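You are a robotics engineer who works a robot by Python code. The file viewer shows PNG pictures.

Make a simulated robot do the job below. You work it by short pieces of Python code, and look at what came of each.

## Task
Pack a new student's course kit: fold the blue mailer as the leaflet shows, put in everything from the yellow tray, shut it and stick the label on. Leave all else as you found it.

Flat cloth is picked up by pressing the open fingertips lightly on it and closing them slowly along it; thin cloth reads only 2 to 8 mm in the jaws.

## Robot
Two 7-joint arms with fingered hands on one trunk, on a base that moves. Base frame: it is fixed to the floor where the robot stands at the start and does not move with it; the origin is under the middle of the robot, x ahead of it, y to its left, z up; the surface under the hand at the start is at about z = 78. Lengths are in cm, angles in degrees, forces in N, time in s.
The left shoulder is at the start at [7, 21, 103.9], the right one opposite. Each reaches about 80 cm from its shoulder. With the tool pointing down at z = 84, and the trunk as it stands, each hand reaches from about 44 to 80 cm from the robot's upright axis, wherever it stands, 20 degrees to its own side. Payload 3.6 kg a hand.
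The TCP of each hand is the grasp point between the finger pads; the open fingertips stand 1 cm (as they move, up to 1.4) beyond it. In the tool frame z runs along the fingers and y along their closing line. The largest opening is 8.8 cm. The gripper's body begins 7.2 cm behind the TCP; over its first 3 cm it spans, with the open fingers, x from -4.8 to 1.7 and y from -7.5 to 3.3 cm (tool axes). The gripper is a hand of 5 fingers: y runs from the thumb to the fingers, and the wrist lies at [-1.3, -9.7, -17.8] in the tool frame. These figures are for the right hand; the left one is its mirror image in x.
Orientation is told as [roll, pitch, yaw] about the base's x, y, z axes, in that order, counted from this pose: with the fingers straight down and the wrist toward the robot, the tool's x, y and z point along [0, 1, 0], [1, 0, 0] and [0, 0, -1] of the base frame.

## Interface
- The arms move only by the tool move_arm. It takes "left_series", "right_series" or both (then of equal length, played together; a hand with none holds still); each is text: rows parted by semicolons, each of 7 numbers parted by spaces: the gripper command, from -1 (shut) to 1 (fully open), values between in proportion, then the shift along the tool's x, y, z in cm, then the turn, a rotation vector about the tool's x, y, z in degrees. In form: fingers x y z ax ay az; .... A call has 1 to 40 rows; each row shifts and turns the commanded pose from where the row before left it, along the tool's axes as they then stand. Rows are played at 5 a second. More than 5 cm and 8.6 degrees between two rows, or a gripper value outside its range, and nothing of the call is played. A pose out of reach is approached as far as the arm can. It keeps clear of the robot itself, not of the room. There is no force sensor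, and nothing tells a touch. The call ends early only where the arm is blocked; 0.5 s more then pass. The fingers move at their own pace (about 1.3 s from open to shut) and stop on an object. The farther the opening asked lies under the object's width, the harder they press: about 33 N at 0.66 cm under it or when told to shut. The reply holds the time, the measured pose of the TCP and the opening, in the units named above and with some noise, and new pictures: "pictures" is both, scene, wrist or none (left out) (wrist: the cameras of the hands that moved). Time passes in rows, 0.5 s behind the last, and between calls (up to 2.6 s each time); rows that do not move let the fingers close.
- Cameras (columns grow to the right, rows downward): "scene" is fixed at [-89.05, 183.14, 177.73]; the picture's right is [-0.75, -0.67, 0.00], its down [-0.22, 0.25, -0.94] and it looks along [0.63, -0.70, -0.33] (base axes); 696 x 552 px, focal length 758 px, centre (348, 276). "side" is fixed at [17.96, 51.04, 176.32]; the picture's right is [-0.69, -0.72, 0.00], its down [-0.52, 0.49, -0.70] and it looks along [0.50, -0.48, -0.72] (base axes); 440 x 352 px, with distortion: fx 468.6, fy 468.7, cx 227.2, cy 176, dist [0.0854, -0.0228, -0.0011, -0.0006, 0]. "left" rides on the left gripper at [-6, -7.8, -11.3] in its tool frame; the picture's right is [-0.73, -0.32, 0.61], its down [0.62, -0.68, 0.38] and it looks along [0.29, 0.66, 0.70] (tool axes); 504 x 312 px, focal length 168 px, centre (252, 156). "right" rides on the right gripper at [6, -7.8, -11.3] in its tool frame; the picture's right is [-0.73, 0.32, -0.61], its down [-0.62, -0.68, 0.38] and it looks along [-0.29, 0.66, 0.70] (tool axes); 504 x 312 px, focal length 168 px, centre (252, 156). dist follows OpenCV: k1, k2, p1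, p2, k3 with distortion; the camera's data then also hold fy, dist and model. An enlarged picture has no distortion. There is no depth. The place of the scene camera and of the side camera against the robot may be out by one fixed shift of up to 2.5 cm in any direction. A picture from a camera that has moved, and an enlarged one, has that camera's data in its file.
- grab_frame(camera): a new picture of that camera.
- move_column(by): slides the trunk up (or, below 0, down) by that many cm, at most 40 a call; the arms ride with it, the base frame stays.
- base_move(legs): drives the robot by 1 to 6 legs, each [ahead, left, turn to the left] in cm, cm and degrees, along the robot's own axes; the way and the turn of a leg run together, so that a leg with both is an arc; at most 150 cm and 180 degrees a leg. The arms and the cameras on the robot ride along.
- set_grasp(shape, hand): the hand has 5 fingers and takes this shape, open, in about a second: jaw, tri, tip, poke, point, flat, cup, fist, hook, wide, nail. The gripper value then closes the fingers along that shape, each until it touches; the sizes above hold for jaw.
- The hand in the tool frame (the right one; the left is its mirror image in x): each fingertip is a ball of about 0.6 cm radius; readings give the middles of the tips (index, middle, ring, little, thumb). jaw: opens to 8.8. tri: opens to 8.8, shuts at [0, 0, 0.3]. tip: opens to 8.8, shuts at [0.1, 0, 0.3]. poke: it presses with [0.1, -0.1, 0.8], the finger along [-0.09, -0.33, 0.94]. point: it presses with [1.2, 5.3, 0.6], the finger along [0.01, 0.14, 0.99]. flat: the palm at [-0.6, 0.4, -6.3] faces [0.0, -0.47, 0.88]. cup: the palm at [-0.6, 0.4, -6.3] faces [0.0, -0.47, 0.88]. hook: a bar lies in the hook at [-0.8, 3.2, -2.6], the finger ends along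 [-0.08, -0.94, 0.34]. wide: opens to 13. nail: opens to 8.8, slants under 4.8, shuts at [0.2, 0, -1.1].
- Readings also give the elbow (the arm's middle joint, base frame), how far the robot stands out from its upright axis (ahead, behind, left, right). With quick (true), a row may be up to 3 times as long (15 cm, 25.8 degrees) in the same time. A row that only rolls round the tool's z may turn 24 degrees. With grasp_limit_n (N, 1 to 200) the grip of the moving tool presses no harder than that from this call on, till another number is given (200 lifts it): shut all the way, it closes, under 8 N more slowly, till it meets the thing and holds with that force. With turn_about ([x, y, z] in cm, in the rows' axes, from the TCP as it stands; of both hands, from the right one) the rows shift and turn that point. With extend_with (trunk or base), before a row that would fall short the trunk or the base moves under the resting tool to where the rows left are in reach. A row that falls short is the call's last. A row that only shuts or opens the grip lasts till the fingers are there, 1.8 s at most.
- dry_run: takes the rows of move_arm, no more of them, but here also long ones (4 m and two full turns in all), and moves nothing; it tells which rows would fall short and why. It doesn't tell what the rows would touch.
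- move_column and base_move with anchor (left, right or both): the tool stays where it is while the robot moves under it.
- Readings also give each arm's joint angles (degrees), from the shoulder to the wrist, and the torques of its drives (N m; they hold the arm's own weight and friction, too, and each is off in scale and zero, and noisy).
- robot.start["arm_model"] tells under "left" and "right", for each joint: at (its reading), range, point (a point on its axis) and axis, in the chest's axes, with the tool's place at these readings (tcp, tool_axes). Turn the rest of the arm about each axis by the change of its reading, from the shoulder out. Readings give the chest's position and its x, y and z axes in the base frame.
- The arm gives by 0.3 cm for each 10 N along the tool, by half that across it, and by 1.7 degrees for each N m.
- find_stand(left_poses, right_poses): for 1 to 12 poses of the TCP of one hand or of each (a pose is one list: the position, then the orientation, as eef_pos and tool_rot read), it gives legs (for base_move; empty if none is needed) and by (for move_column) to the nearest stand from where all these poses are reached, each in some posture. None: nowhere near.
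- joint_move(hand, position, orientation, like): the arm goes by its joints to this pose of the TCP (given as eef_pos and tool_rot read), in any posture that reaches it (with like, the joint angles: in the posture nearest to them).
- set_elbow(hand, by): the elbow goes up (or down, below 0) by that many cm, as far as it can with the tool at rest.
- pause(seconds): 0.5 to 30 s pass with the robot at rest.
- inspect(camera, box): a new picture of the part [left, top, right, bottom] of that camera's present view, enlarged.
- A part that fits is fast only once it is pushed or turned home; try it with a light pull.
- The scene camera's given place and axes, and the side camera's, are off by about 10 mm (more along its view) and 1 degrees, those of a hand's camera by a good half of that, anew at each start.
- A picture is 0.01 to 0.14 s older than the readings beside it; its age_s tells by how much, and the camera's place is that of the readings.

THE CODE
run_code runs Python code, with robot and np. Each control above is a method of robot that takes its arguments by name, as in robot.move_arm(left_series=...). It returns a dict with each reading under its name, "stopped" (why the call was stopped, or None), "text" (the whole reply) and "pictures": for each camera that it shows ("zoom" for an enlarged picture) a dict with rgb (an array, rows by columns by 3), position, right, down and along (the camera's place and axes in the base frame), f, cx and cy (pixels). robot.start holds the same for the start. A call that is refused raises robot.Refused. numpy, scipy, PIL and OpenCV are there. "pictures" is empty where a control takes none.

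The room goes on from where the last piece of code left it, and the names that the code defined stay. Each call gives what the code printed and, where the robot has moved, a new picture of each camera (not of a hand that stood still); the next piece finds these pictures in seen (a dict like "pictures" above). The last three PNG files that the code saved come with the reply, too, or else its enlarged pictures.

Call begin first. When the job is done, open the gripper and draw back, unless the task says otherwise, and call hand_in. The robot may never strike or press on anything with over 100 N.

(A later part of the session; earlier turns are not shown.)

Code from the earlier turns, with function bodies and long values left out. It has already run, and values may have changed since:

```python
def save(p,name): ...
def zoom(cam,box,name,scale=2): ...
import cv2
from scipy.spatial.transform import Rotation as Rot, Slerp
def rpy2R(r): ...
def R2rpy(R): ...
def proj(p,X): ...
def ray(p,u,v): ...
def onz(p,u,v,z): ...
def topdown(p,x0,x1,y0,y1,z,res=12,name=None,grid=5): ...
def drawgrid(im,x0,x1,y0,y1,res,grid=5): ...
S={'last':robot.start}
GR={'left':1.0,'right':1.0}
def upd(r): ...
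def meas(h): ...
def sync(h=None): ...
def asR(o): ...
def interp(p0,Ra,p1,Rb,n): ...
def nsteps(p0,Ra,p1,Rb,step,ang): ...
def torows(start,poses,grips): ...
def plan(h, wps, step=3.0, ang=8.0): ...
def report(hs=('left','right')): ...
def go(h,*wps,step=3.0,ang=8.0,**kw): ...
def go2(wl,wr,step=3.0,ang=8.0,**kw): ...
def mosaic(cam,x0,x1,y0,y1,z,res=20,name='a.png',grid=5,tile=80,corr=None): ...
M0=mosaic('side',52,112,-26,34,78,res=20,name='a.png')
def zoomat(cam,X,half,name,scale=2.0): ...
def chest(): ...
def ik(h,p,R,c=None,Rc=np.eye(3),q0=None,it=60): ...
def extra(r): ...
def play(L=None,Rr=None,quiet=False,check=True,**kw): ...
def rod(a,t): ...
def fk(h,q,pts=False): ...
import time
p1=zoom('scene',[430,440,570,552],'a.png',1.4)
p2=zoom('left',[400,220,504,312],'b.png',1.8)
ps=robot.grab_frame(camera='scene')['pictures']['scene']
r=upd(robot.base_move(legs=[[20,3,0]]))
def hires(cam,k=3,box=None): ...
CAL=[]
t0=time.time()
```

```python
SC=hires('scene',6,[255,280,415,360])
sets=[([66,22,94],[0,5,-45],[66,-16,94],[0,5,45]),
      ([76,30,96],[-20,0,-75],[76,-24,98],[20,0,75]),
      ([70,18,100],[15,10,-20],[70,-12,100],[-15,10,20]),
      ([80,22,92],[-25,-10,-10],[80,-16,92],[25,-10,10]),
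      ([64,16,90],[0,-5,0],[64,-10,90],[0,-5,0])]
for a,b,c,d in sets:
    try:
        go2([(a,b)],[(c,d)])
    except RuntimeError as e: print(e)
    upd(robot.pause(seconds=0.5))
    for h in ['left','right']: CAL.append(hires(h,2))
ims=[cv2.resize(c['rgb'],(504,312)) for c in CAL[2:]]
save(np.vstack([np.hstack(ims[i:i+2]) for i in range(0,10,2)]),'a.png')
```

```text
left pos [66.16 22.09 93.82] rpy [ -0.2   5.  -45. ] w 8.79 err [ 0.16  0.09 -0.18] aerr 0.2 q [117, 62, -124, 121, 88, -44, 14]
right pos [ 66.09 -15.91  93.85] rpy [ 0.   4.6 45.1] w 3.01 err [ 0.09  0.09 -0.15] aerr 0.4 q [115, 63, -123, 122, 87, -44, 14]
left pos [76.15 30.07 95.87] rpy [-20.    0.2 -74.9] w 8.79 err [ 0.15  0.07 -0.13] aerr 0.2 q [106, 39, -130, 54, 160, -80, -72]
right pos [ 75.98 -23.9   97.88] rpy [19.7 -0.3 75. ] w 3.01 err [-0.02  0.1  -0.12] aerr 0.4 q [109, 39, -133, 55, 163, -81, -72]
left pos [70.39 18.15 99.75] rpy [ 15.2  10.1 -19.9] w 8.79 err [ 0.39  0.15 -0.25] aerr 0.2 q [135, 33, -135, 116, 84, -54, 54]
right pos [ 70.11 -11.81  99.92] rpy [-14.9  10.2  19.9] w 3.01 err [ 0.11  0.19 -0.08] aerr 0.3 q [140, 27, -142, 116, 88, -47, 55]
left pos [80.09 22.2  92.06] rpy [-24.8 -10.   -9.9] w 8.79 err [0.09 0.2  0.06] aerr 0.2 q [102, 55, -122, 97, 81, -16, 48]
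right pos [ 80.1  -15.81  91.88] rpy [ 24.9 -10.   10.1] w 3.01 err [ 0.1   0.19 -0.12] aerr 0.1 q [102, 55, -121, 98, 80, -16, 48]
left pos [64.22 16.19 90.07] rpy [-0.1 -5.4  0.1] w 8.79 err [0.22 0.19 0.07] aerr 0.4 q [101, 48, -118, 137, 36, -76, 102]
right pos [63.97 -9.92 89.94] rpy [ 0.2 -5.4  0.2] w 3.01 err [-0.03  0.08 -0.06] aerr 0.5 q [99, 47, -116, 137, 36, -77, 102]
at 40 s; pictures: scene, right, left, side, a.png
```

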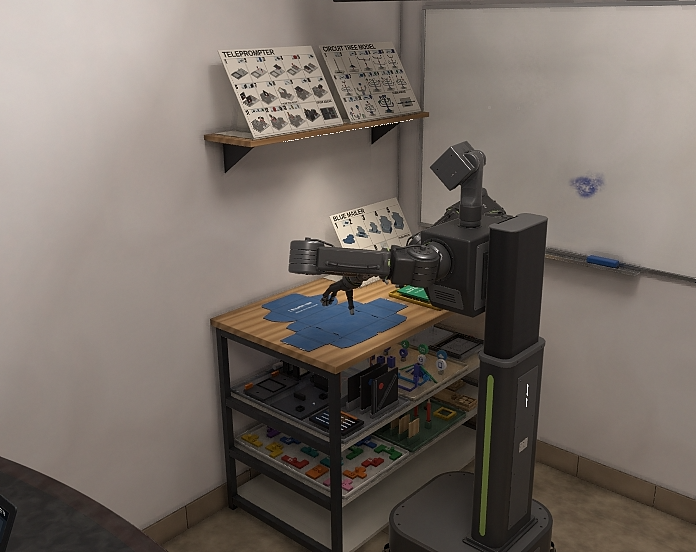

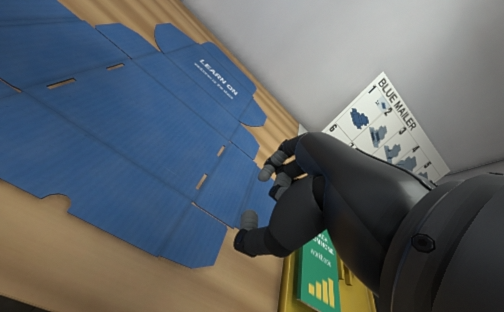

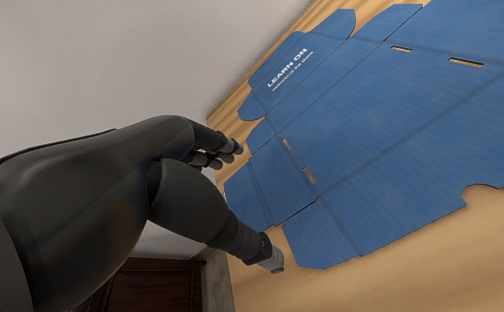

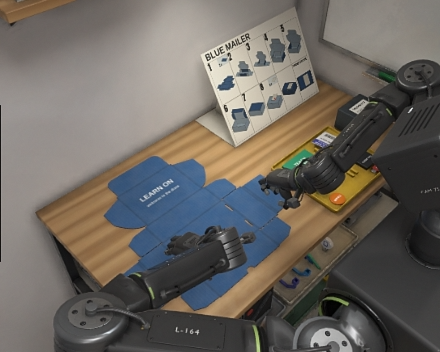

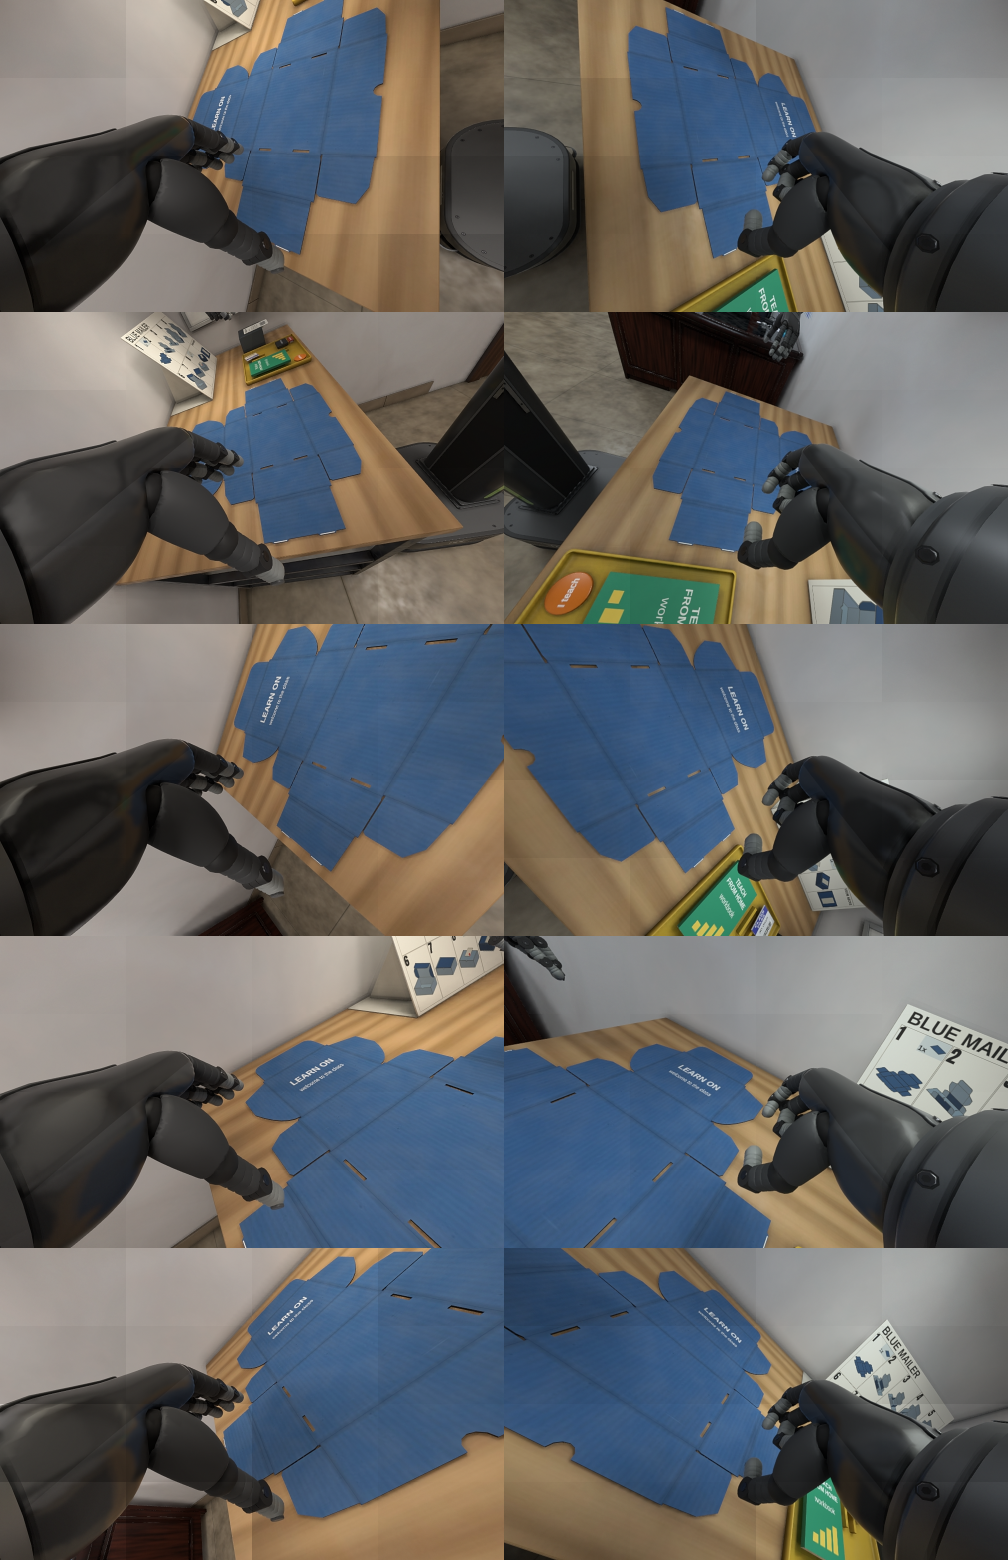

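```python
from scipy.optimize import least_squares
def blue(im):
    im=im.astype(np.float32); return np.clip((im[...,2]-im[...,0]-8)/35,0,1)
FE=np.array([(414,683),(416,833),(817,678),(819,828),(101,632),(105,893),(1127,619),(1130,880),(262,613),(268,906),(964,605),(970,899),(272,510),(954,501),(961,1002),(620,1030),(290,254),(927,246),(415,200),(800,195),(410,468),(812,465),(520,303),(700,303),(432,70),(780,68)])
B0=blue(M0); side0=robot.start['pictures']['side']
FN=np.stack([112-FE[:,1]/20,34-FE[:,0]/20,np.full(len(FE),78.)],1)
def corrp(p,v):
    A=np.array([p['right'],p['down'],p['along']],float).T
    U,_,Vt=np.linalg.svd(A); A=U@Vt
    q=dict(p); q['position']=np.array(p['position'])+A@v[:3]; A2=A@Rot.from_rotvec(np.radians(v[3:])).as_matrix()
    q['right'],q['down'],q['along']=A2.T; return q
def pts3(vs,z,P=FN):
    s=corrp(side0,vs); uv=proj(side0,P); return np.array([onz(s,u,v,z) for u,v in uv])
def match(p,vs,z,sr=50,hw=32):
    out=[]; 
    g=np.arange(-hw-sr,hw+sr+1)/20
    src=np.array([[60,-20],[60,30],[110,30],[110,-20]],np.float32); dst=pts3(vs,z,np.c_[src,np.full(4,78.)])[:,:2].astype(np.float32)
    Hm=cv2.getPerspectiveTransform(src,dst)
    def to3(xy): q=cv2.perspectiveTransform(xy.reshape(-1,1,2).astype(np.float64),Hm).reshape(-1,2); return np.c_[q,np.full(len(q),z)]
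    Bp=blue(p['rgb']); H,W=Bp.shape
    for i,(c,r_) in enumerate(FE):
        Y,X=np.meshgrid(FN[i,1]-g,FN[i,0]-g)
        uv=proj(p,to3(np.c_[X.ravel(),Y.ravel()])).astype(np.float32)
        cu=uv[len(uv)//2]
        if not(25<cu[0]<W-25 and 25<cu[1]<H-25): continue
        im=cv2.remap(Bp,uv[:,0].reshape(X.shape)-.5,uv[:,1].reshape(X.shape)-.5,cv2.INTER_LINEAR,borderMode=cv2.BORDER_REPLICATE)
        T=cv2.GaussianBlur(B0,(0,0),1.5)[r_-hw:r_+hw+1,c-hw:c+hw+1]
        res=cv2.matchTemplate(im,T,cv2.TM_CCOEFF_NORMED); _,mx,_,(a,b)=cv2.minMaxLoc(res)
        if mx<0.85 or min(a,b)==0 or max(a,b)==2*sr: continue
        xy=np.array([FN[i,0]-(b-sr)/20,FN[i,1]-(a-sr)/20])
        out.append((i,proj(p,to3(xy))[0]))
    return out
V={'left':np.zeros(6),'right':np.zeros(6),'side':np.zeros(6),'scene':np.zeros(6)}; ZT=78.2
for it,sr in enumerate([60,25,12]):
    obs=[match(corrp(p,V[p['cam']]),V['side'],ZT,sr) for p in CAL]
    def res(x):
        P=pts3(x[12:18],x[18]); o=[]
        for p,ob in zip(CAL,obs):
            if not ob: continue
            q=corrp(p,x[:6] if p['cam']=='left' else x[6:12]); idx=[i for i,_ in ob]
            d=np.linalg.norm(P[idx]-q['position'],axis=1)[:,None]
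            o.append(((proj(q,P[idx])-np.array([u for _,u in ob]))*d/p['f']/0.07).ravel())
        o.append(x[:18]/np.array([.5,.5,.5,.6,.6,.6]*2+[2,2,2,1,1,1])); return np.concatenate(o)
    s=least_squares(res,np.r_[V['left'],V['right'],V['side'],ZT],loss='soft_l1')
    x=s.x; V['left'],V['right'],V['side'],ZT=x[:6],x[6:12],x[12:18],x[18]
    print([len(o) for o in obs],np.median(abs(s.fun))*0.07,x)
print(np.sqrt(np.diag(np.linalg.inv(s.jac.T@s.jac))))
```

```text
[18, 20, 22, 20, 17, 18, 19, 20, 18, 19, 20, 19] 0.07239307284703589 [ 0.48 -0.43  0.88 -0.26 -0.2  -0.05  0.   -1.01 -0.7   0.26 -0.2   0.21  0.61  0.67 -1.56  0.29  0.22  0.22 78.37]
[17, 20, 18, 20, 17, 18, 18, 21, 17, 19, 18, 21] 0.06482156289257729 [ 0.52 -0.44  0.9  -0.26 -0.24 -0.04  0.07 -1.02 -0.69  0.27 -0.29  0.18  0.45  0.67 -1.57  0.29  0.29  0.18 78.36]
[17, 20, 18, 18, 17, 18, 18, 21, 17, 19, 18, 21] 0.06547068066499773 [ 0.52 -0.44  0.88 -0.27 -0.25 -0.04  0.07 -0.97 -0.67  0.33 -0.3   0.23  0.51  0.66 -1.58  0.29  0.26  0.19 78.37]
[0.04 0.05 0.03 0.05 0.05 0.04 0.04 0.05 0.03 0.06 0.05 0.04 0.14 0.12 0.08 0.05 0.06 0.03 0.03]
at 40 s; pictures: none, as the robot has not moved
```

```python
for sr in [100,30,15]:
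    ob=match(corrp(SC,V['scene']),V['side'],ZT,sr); P=pts3(V['side'],ZT); idx=[i for i,_ in ob]
    f=lambda v: np.r_[((proj(corrp(SC,v),P[idx])-np.array([u for _,u in ob]))*250/SC['f']/0.05).ravel(),v/np.array([2,2,2,1,1,1])]
    s=least_squares(f,V['scene'],loss='soft_l1'); V['scene']=s.x; print(len(ob),s.x,np.median(abs(s.fun))*0.05)
def C(p,cam): 
    q=corrp(p,V[cam]); q['cam']=cam; return q
def frame(cam): return C(robot.grab_frame(camera=cam)['pictures'][cam],cam)
PICS={}
def look(cam,X,half,name=None,scale=None,marks=None,lines=None,tips=False):
    p=frame(cam); uv=proj(p,X)[0]; H,W=p['rgb'].shape[:2]
    d=np.dot(np.array(X)-p['position'],p['along']); hw=min(half*p['f']/d,W/2); hh=hw*H/W
    u=min(max(uv[0],hw),W-hw); v=min(max(uv[1],hh),H-hh)
    q=C(robot.inspect(camera=cam,box=[float(u-hw),float(v-hh),float(u+hw),float(v+hh)])['pictures']['zoom'],cam)
    if scale is None: scale=900/W
    q['rgb']=cv2.resize(q['rgb'],None,fx=scale,fy=scale,interpolation=cv2.INTER_CUBIC)
    for k in ['f','cx','cy']: q[k]=q[k]*scale
    if name: PICS[name]=q; draw(q,name+'.png',marks,lines,tips)
    return q
def tipsW(h):
    p,R=meas(h); return p+np.array(S['last'][h+'_fingertips'])@R.T
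def draw(q,name,marks=None,lines=None,tips=False):
    im=q['rgb'].copy()
    if tips:
        for h in ['left','right']:
            for t in tipsW(h)[[0,4]]:
                uv=proj(q,t)[0]; d=np.dot(t-q['position'],q['along'])
                if d>1 and abs(uv).max()<5000: cv2.circle(im,(int(uv[0]),int(uv[1])),int(0.6*q['f']/d),(0,255,0),1,cv2.LINE_AA)
    if marks is not None:
        for uv in proj(q,marks):
            if abs(uv).max()<5000: cv2.drawMarker(im,(int(uv[0]),int(uv[1])),(255,0,0),cv2.MARKER_CROSS,9,1)
    if lines is not None:
        for L in lines:
            uv=proj(q,L)
            if abs(uv).max()<9000: cv2.polylines(im,[np.round((uv-.5)*8).astype(np.int32)],False,(255,255,0),1,cv2.LINE_AA,3)
    if name: save(im,name)
    return im
def tri(*obs):
    A=np.zeros((3,3));b=np.zeros(3); rs=[]
    for n,u,v in obs:
        o,d=ray(PICS[n] if isinstance(n,str) else n,u,v); M=np.eye(3)-np.outer(d,d); A+=M; b+=M@o; rs.append((o,M))
    X=np.linalg.solve(A,b); return X,max(np.linalg.norm(M@(X-o)) for o,M in rs)
go2([([64,36,92],[0,-5,0])],[([64,-10,88],[0,0,39])])
X=tipsW('right')[[0,4]].mean(0)
look('side',X,6,'a',tips=True); look('scene',X+[0,0,2],7,'b',tips=True); look('right',X,5,'c',tips=True)
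```

```text
18 [ 1.6  -0.34 -0.13  0.39 -0.44  0.54] 0.02226759613953156
26 [ 1.31 -0.65 -0.54  0.33 -0.38  0.44] 0.014261322883504762
26 [ 1.48 -0.66 -0.57  0.33 -0.42  0.43] 0.014194213051309496
left pos [64.12 36.18 91.87] rpy [ 0. -5.  0.] w 8.79 err [ 0.12  0.18 -0.13] aerr 0.0 q [109, 91, -119, 133, 49, -54, 55]
right pos [64.03 -9.8  87.88] rpy [ 0.2  0.1 38.9] w 3.01 err [ 0.03  0.2  -0.12] aerr 0.2 q [107, 54, -126, 129, 52, -39, 54]
at 42 s; pictures: scene, right, left, side, a.png, b.png, c.png
```

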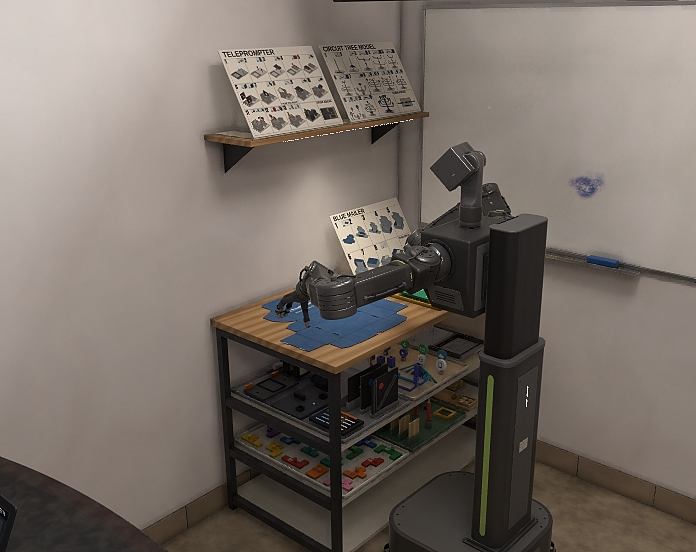

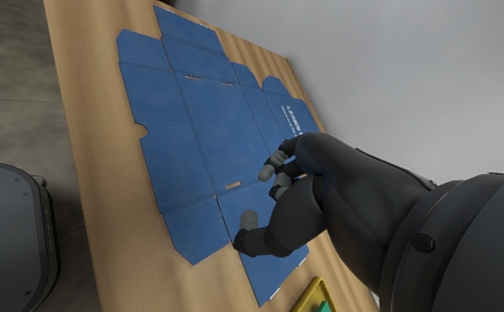

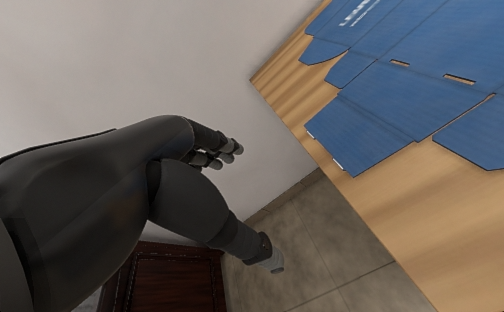

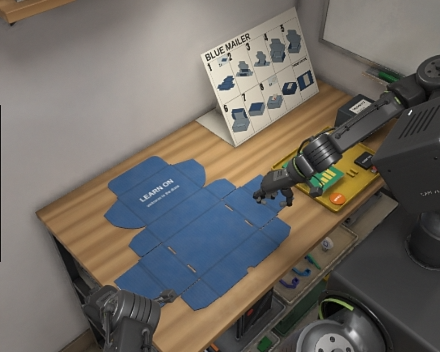

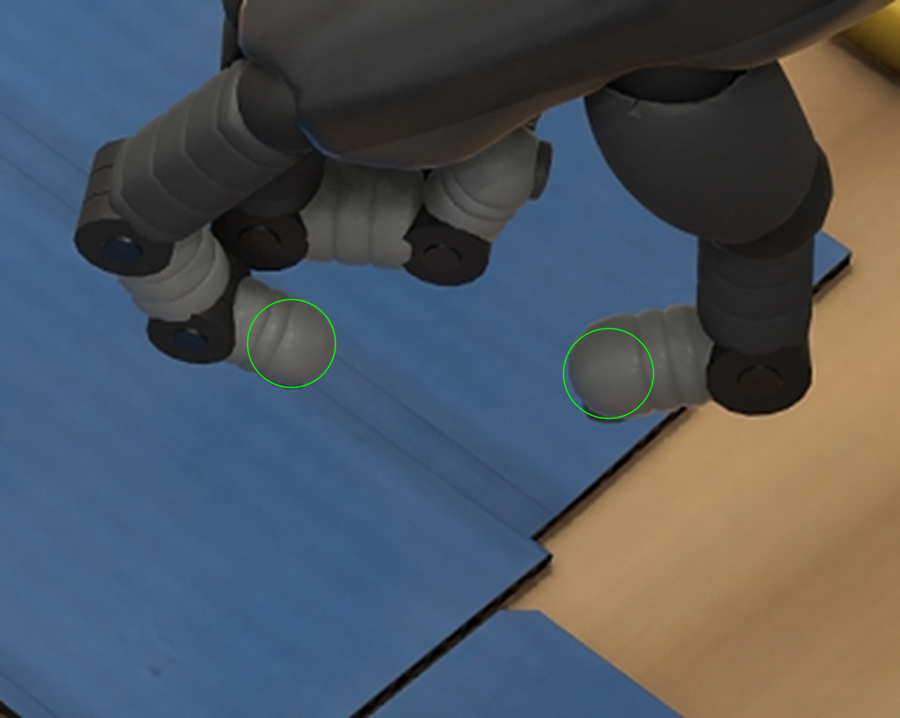

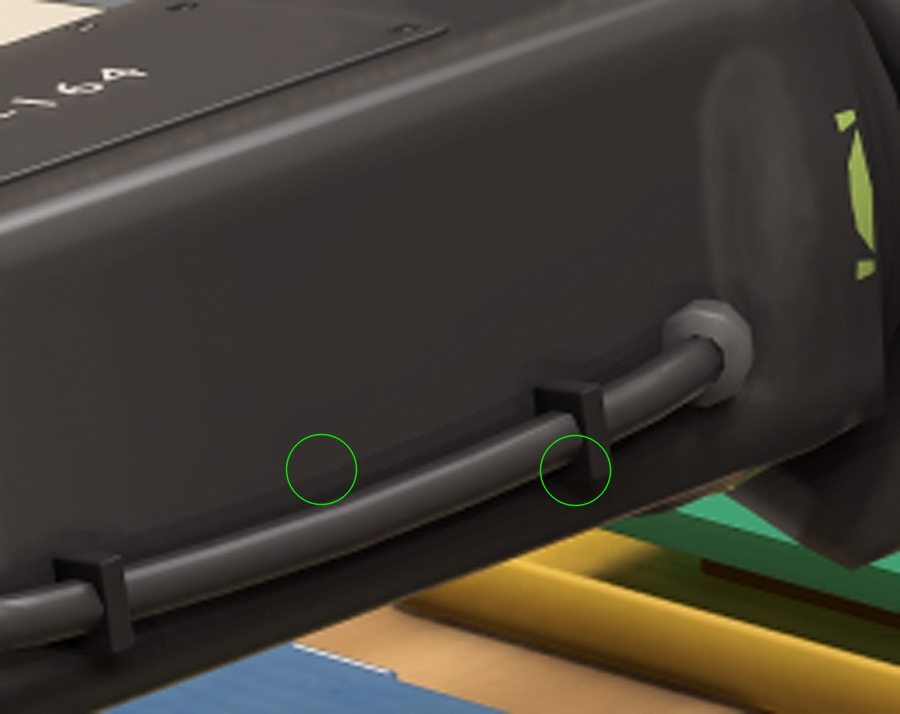

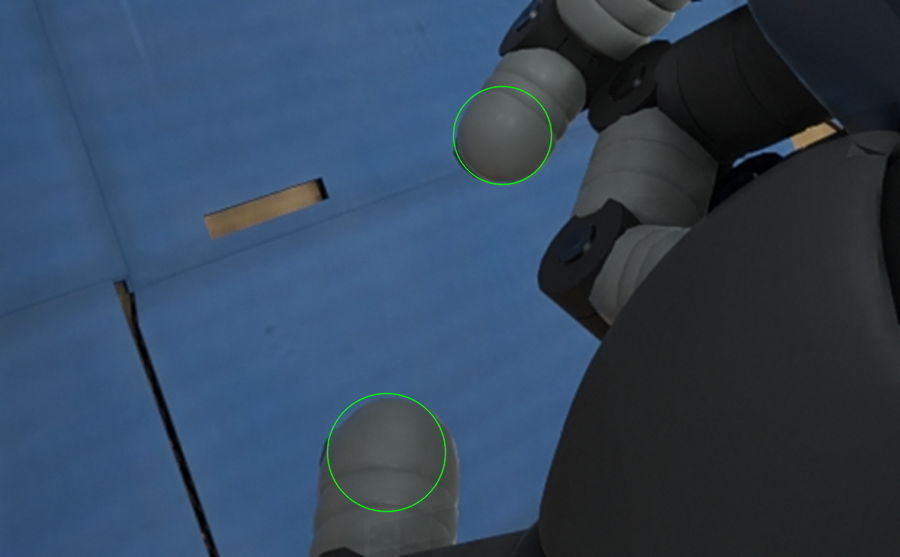

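```python
go('right',([70,-4,92],[48,0,41]))
def planeview(q,O,U,Vv,u0,u1,v0,v1,res=30,grid=1,lab=2):
    us=np.arange(u0,u1,1/res); vs=np.arange(v0,v1,1/res); A,B=np.meshgrid(us,vs)
    P=O+A.reshape(-1,1)*U+B.reshape(-1,1)*Vv
    uv=proj(q,P).astype(np.float32)-.5
    im=cv2.remap(q['rgb'],uv[:,0].reshape(A.shape),uv[:,1].reshape(A.shape),cv2.INTER_CUBIC); ov=im.copy()
    for u in np.arange(np.ceil(u0/grid)*grid,u1,grid): cv2.line(ov,(int((u-u0)*res),0),(int((u-u0)*res),im.shape[0]),(255,255,255),1)
    for v in np.arange(np.ceil(v0/grid)*grid,v1,grid): cv2.line(ov,(0,int((v-v0)*res)),(im.shape[1],int((v-v0)*res)),(255,255,255),1)
    im=cv2.addWeighted(im,.8,ov,.2,0)
    for u in np.arange(np.ceil(u0/lab)*lab,u1,lab): cv2.putText(im,'%g'%u,(int((u-u0)*res)+1,11),0,0.4,(255,255,0),1)
    for v in np.arange(np.ceil(v0/lab)*lab,v1,lab): cv2.putText(im,'%g'%v,(1,int((v-v0)*res)-1),0,0.4,(255,255,0),1)
    return im
def shape(h,s,g=None):
    upd(robot.set_grasp(shape=s,hand=h)); GR[h]=1.0
    if g is not None: grip(h,g)
def grip(h,g,**kw):
    go(h,(None,None,g,1),quiet=True,**kw)
ims=[]
def snap(t):
    p,R=meas('right'); q=look('side',p+R@[0,0,-5],15)
    im=planeview(q,p,-R[:,1],R[:,2],-11,9,-14,3,res=25); im=(255*(im/255.)**0.7).astype(np.uint8)
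    cv2.putText(im,t,(200,40),0,0.7,(255,0,0),2); ims.append(im); print(t,S['last']['right_gripper_width'],S['last']['right_fingertips'])
grip('right',0.0); snap('nail 0')
p,R=meas('right'); q=look('side',p+R@[0,0,-1],7); save(planeview(q,p,-R[:,1],R[:,2],-7,7,-6,1.5,res=75),'b.png')
grip('right',0.2); snap('nail .2')
grip('right',-1); snap('nail -1')
for s,g in [('tip',-0.3),('jaw',1),('jaw',-0.3),('jaw',-1),('poke',None),('point',None),('flat',None),('hook',None),('wide',None)]:
    shape('right',s,g); snap('%s %s'%(s,g))
save(np.vstack([np.hstack(ims[i:i+3]) for i in range(0,12,3)]),'a.png')
```

```text
right pos [70.02 -3.87 91.81] rpy [48.2 -0.3 41. ] w 3.01 err [ 0.02  0.13 -0.19] aerr 0.4 q [81, 47, -97, 91, 140, -42, -12]
nail 0 4.34 [[-0.07, 2.78, -0.98], [-0.66, -0.46, -3.94], [-2.12, -0.64, -4.7], [-3.08, -0.67, -5.21], [0.02, -2.87, -1.14]]
nail .2 5.1 [[-0.04, 3.22, -0.78], [-0.66, -0.46, -3.94], [-2.12, -0.64, -4.7], [-3.08, -0.67, -5.21], [-0.04, -3.3, -0.89]]
nail -1 0.02 [[0.25, 0.21, -1.03], [-0.69, -0.35, -4.0], [-2.12, -0.64, -4.7], [-3.0, -0.73, -5.23], [0.18, -0.48, -1.11]]
tip -0.3 3.08 [[-0.01, 2.14, 0.26], [-0.73, -0.3, -4.03], [-2.12, -0.64, -4.7], [-3.11, -0.72, -5.18], [0.03, -2.2, 0.11]]
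jaw 1 8.8 [[0.44, 5.03, 0.2], [-0.89, 4.89, 0.43], [-2.39, 5.01, 0.03], [-3.69, 4.76, -1.6], [-0.06, -4.97, 0.14]]
jaw -0.3 2.87 [[0.48, 2.11, 0.28], [-0.79, 2.13, 0.4], [-2.32, 2.2, 0.06], [-3.6, 2.41, -1.03], [0.01, -2.26, 0.25]]
jaw -1 0.03 [[0.46, 0.22, 0.34], [-0.77, -0.01, 0.16], [-2.27, 0.34, 0.11], [-3.62, 0.4, -0.94], [-0.01, 0.09, -0.02]]
poke None 0.03 [[0.25, 0.42, 0.39], [-0.81, -0.3, -3.52], [-2.09, -0.5, -4.32], [-3.27, -0.66, -4.7], [1.06, 0.35, -3.18]]
point None 0.03 [[1.23, 5.38, 0.14], [-0.84, -0.56, -4.29], [-2.17, -0.79, -4.76], [-3.21, -0.71, -5.1], [1.49, 2.82, -2.31]]
flat None 0.03 [[1.0, 7.77, -1.7], [-0.94, 8.51, -1.19], [-2.73, 7.65, -1.36], [-4.58, 5.49, -2.31], [3.53, 4.73, -3.88]]
hook None 4.01 [[0.77, 2.92, -1.31], [-0.89, 3.42, -0.75], [-2.37, 3.04, -1.09], [-4.01, 2.1, -2.44], [4.24, 4.18, -3.52]]
wide None 10.83 [[0.43, 6.99, -1.16], [-0.87, 6.91, -1.02], [-2.27, 6.48, -1.09], [-3.93, 6.22, -2.82], [0.55, -6.46, -0.71]]
at 68 s; pictures: scene, right, side, b.png, a.png
```

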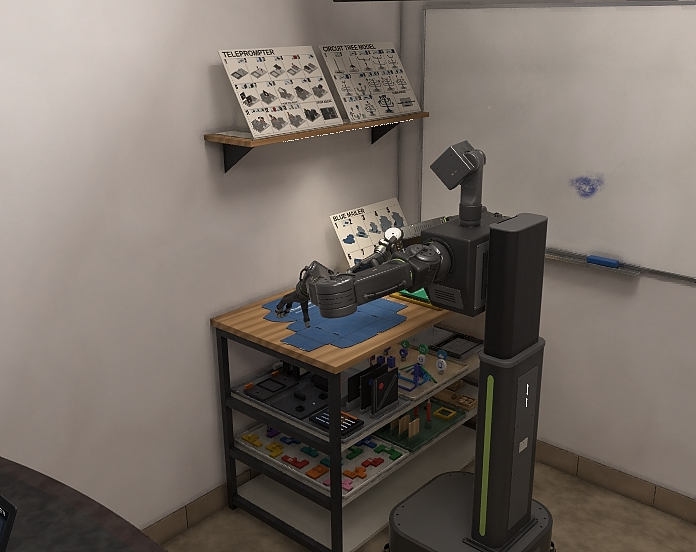

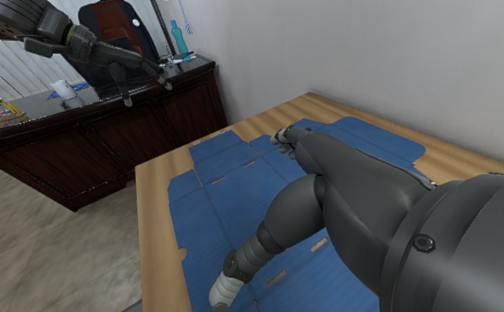

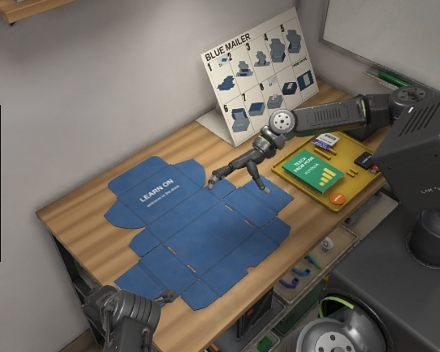

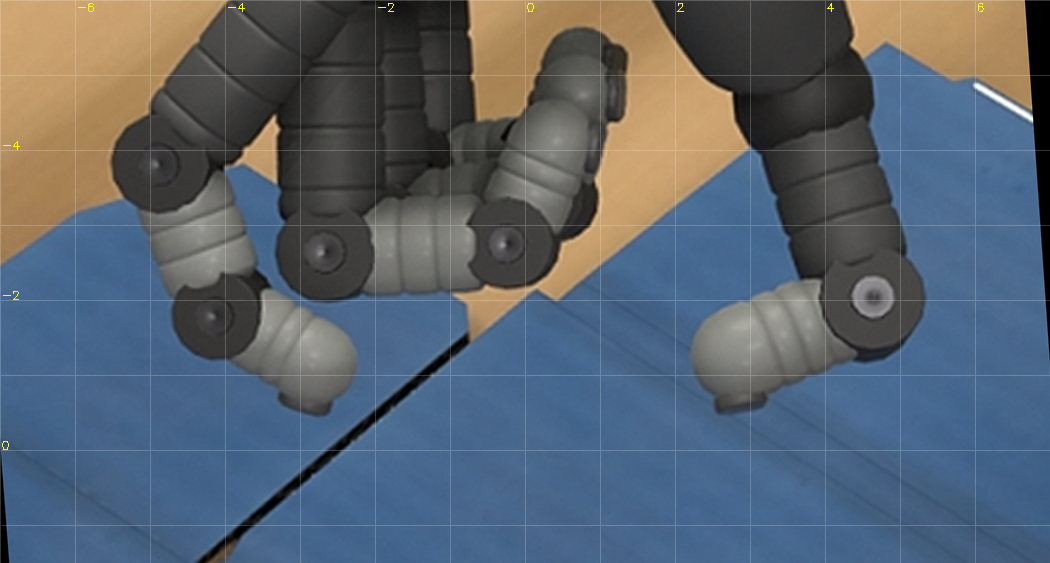

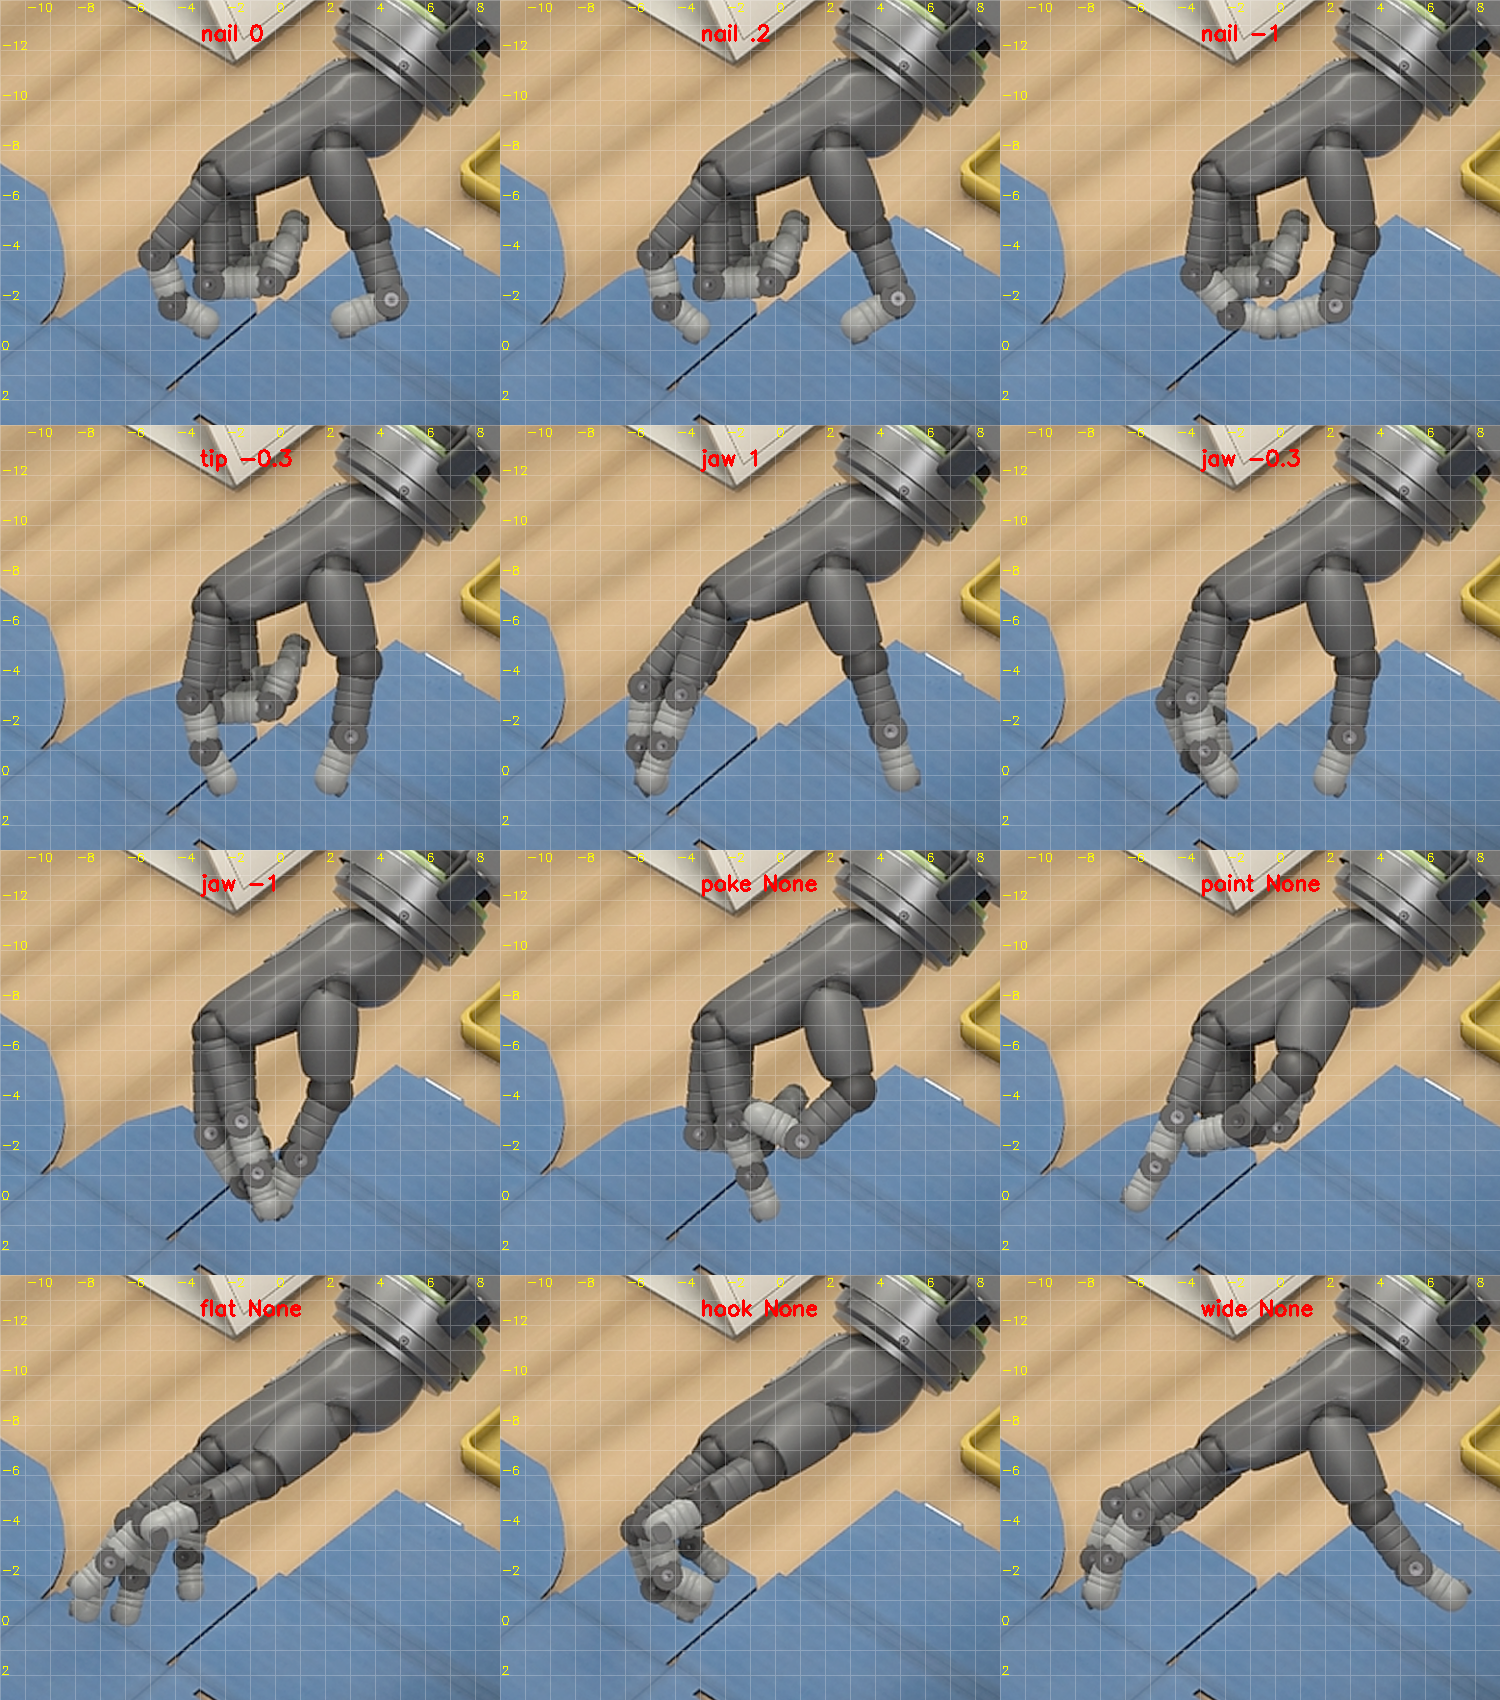

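```python
go('right',([66,-16,100],[0,0,20]))
P=pts3(V['side'],ZT)
print(P[:4]); ctr=P[:4].mean(0)
d=(P[0]+P[1]-P[2]-P[3])/2; th=np.degrees(np.arctan2(-d[0],d[1])); print(ctr,th,np.linalg.norm(d))
SD=C(hires('side',6,[100,150,300,320]),'side')
def Rz(a): return Rot.from_euler('z',a,degrees=True).as_matrix()
def Ry(a): return Rot.from_euler('y',a,degrees=True).as_matrix()
def Rx(a): return Rot.from_euler('x',a,degrees=True).as_matrix()
Rb=Rz(th)
im=planeview(SD,ctr,-Rb[:,1],-Rb[:,0],-2,27,-16,16,res=45,grid=1,lab=1); save(im,'a.png')
im=planeview(SD,ctr,-Rb[:,1],-Rb[:,0],-2,20,-36,-12,res=45,grid=1,lab=1); save(im,'b.png')
```

```text
right pos [ 66.07 -15.82  99.87] rpy [ 0.  -0.2 19.9] w 12.91 err [ 0.07  0.18 -0.13] aerr 0.2 q [126, 63, -122, 130, 72, -55, 53]
[[76.84 13.01 78.37]
 [69.28 12.97 78.37]
 [77.03 -7.32 78.37]
 [69.46 -7.37 78.37]]
[73.16  2.82 78.37] 0.5248924436656665 20.33557307494022
at 70 s; pictures: scene, right, side, a.png, b.png
```

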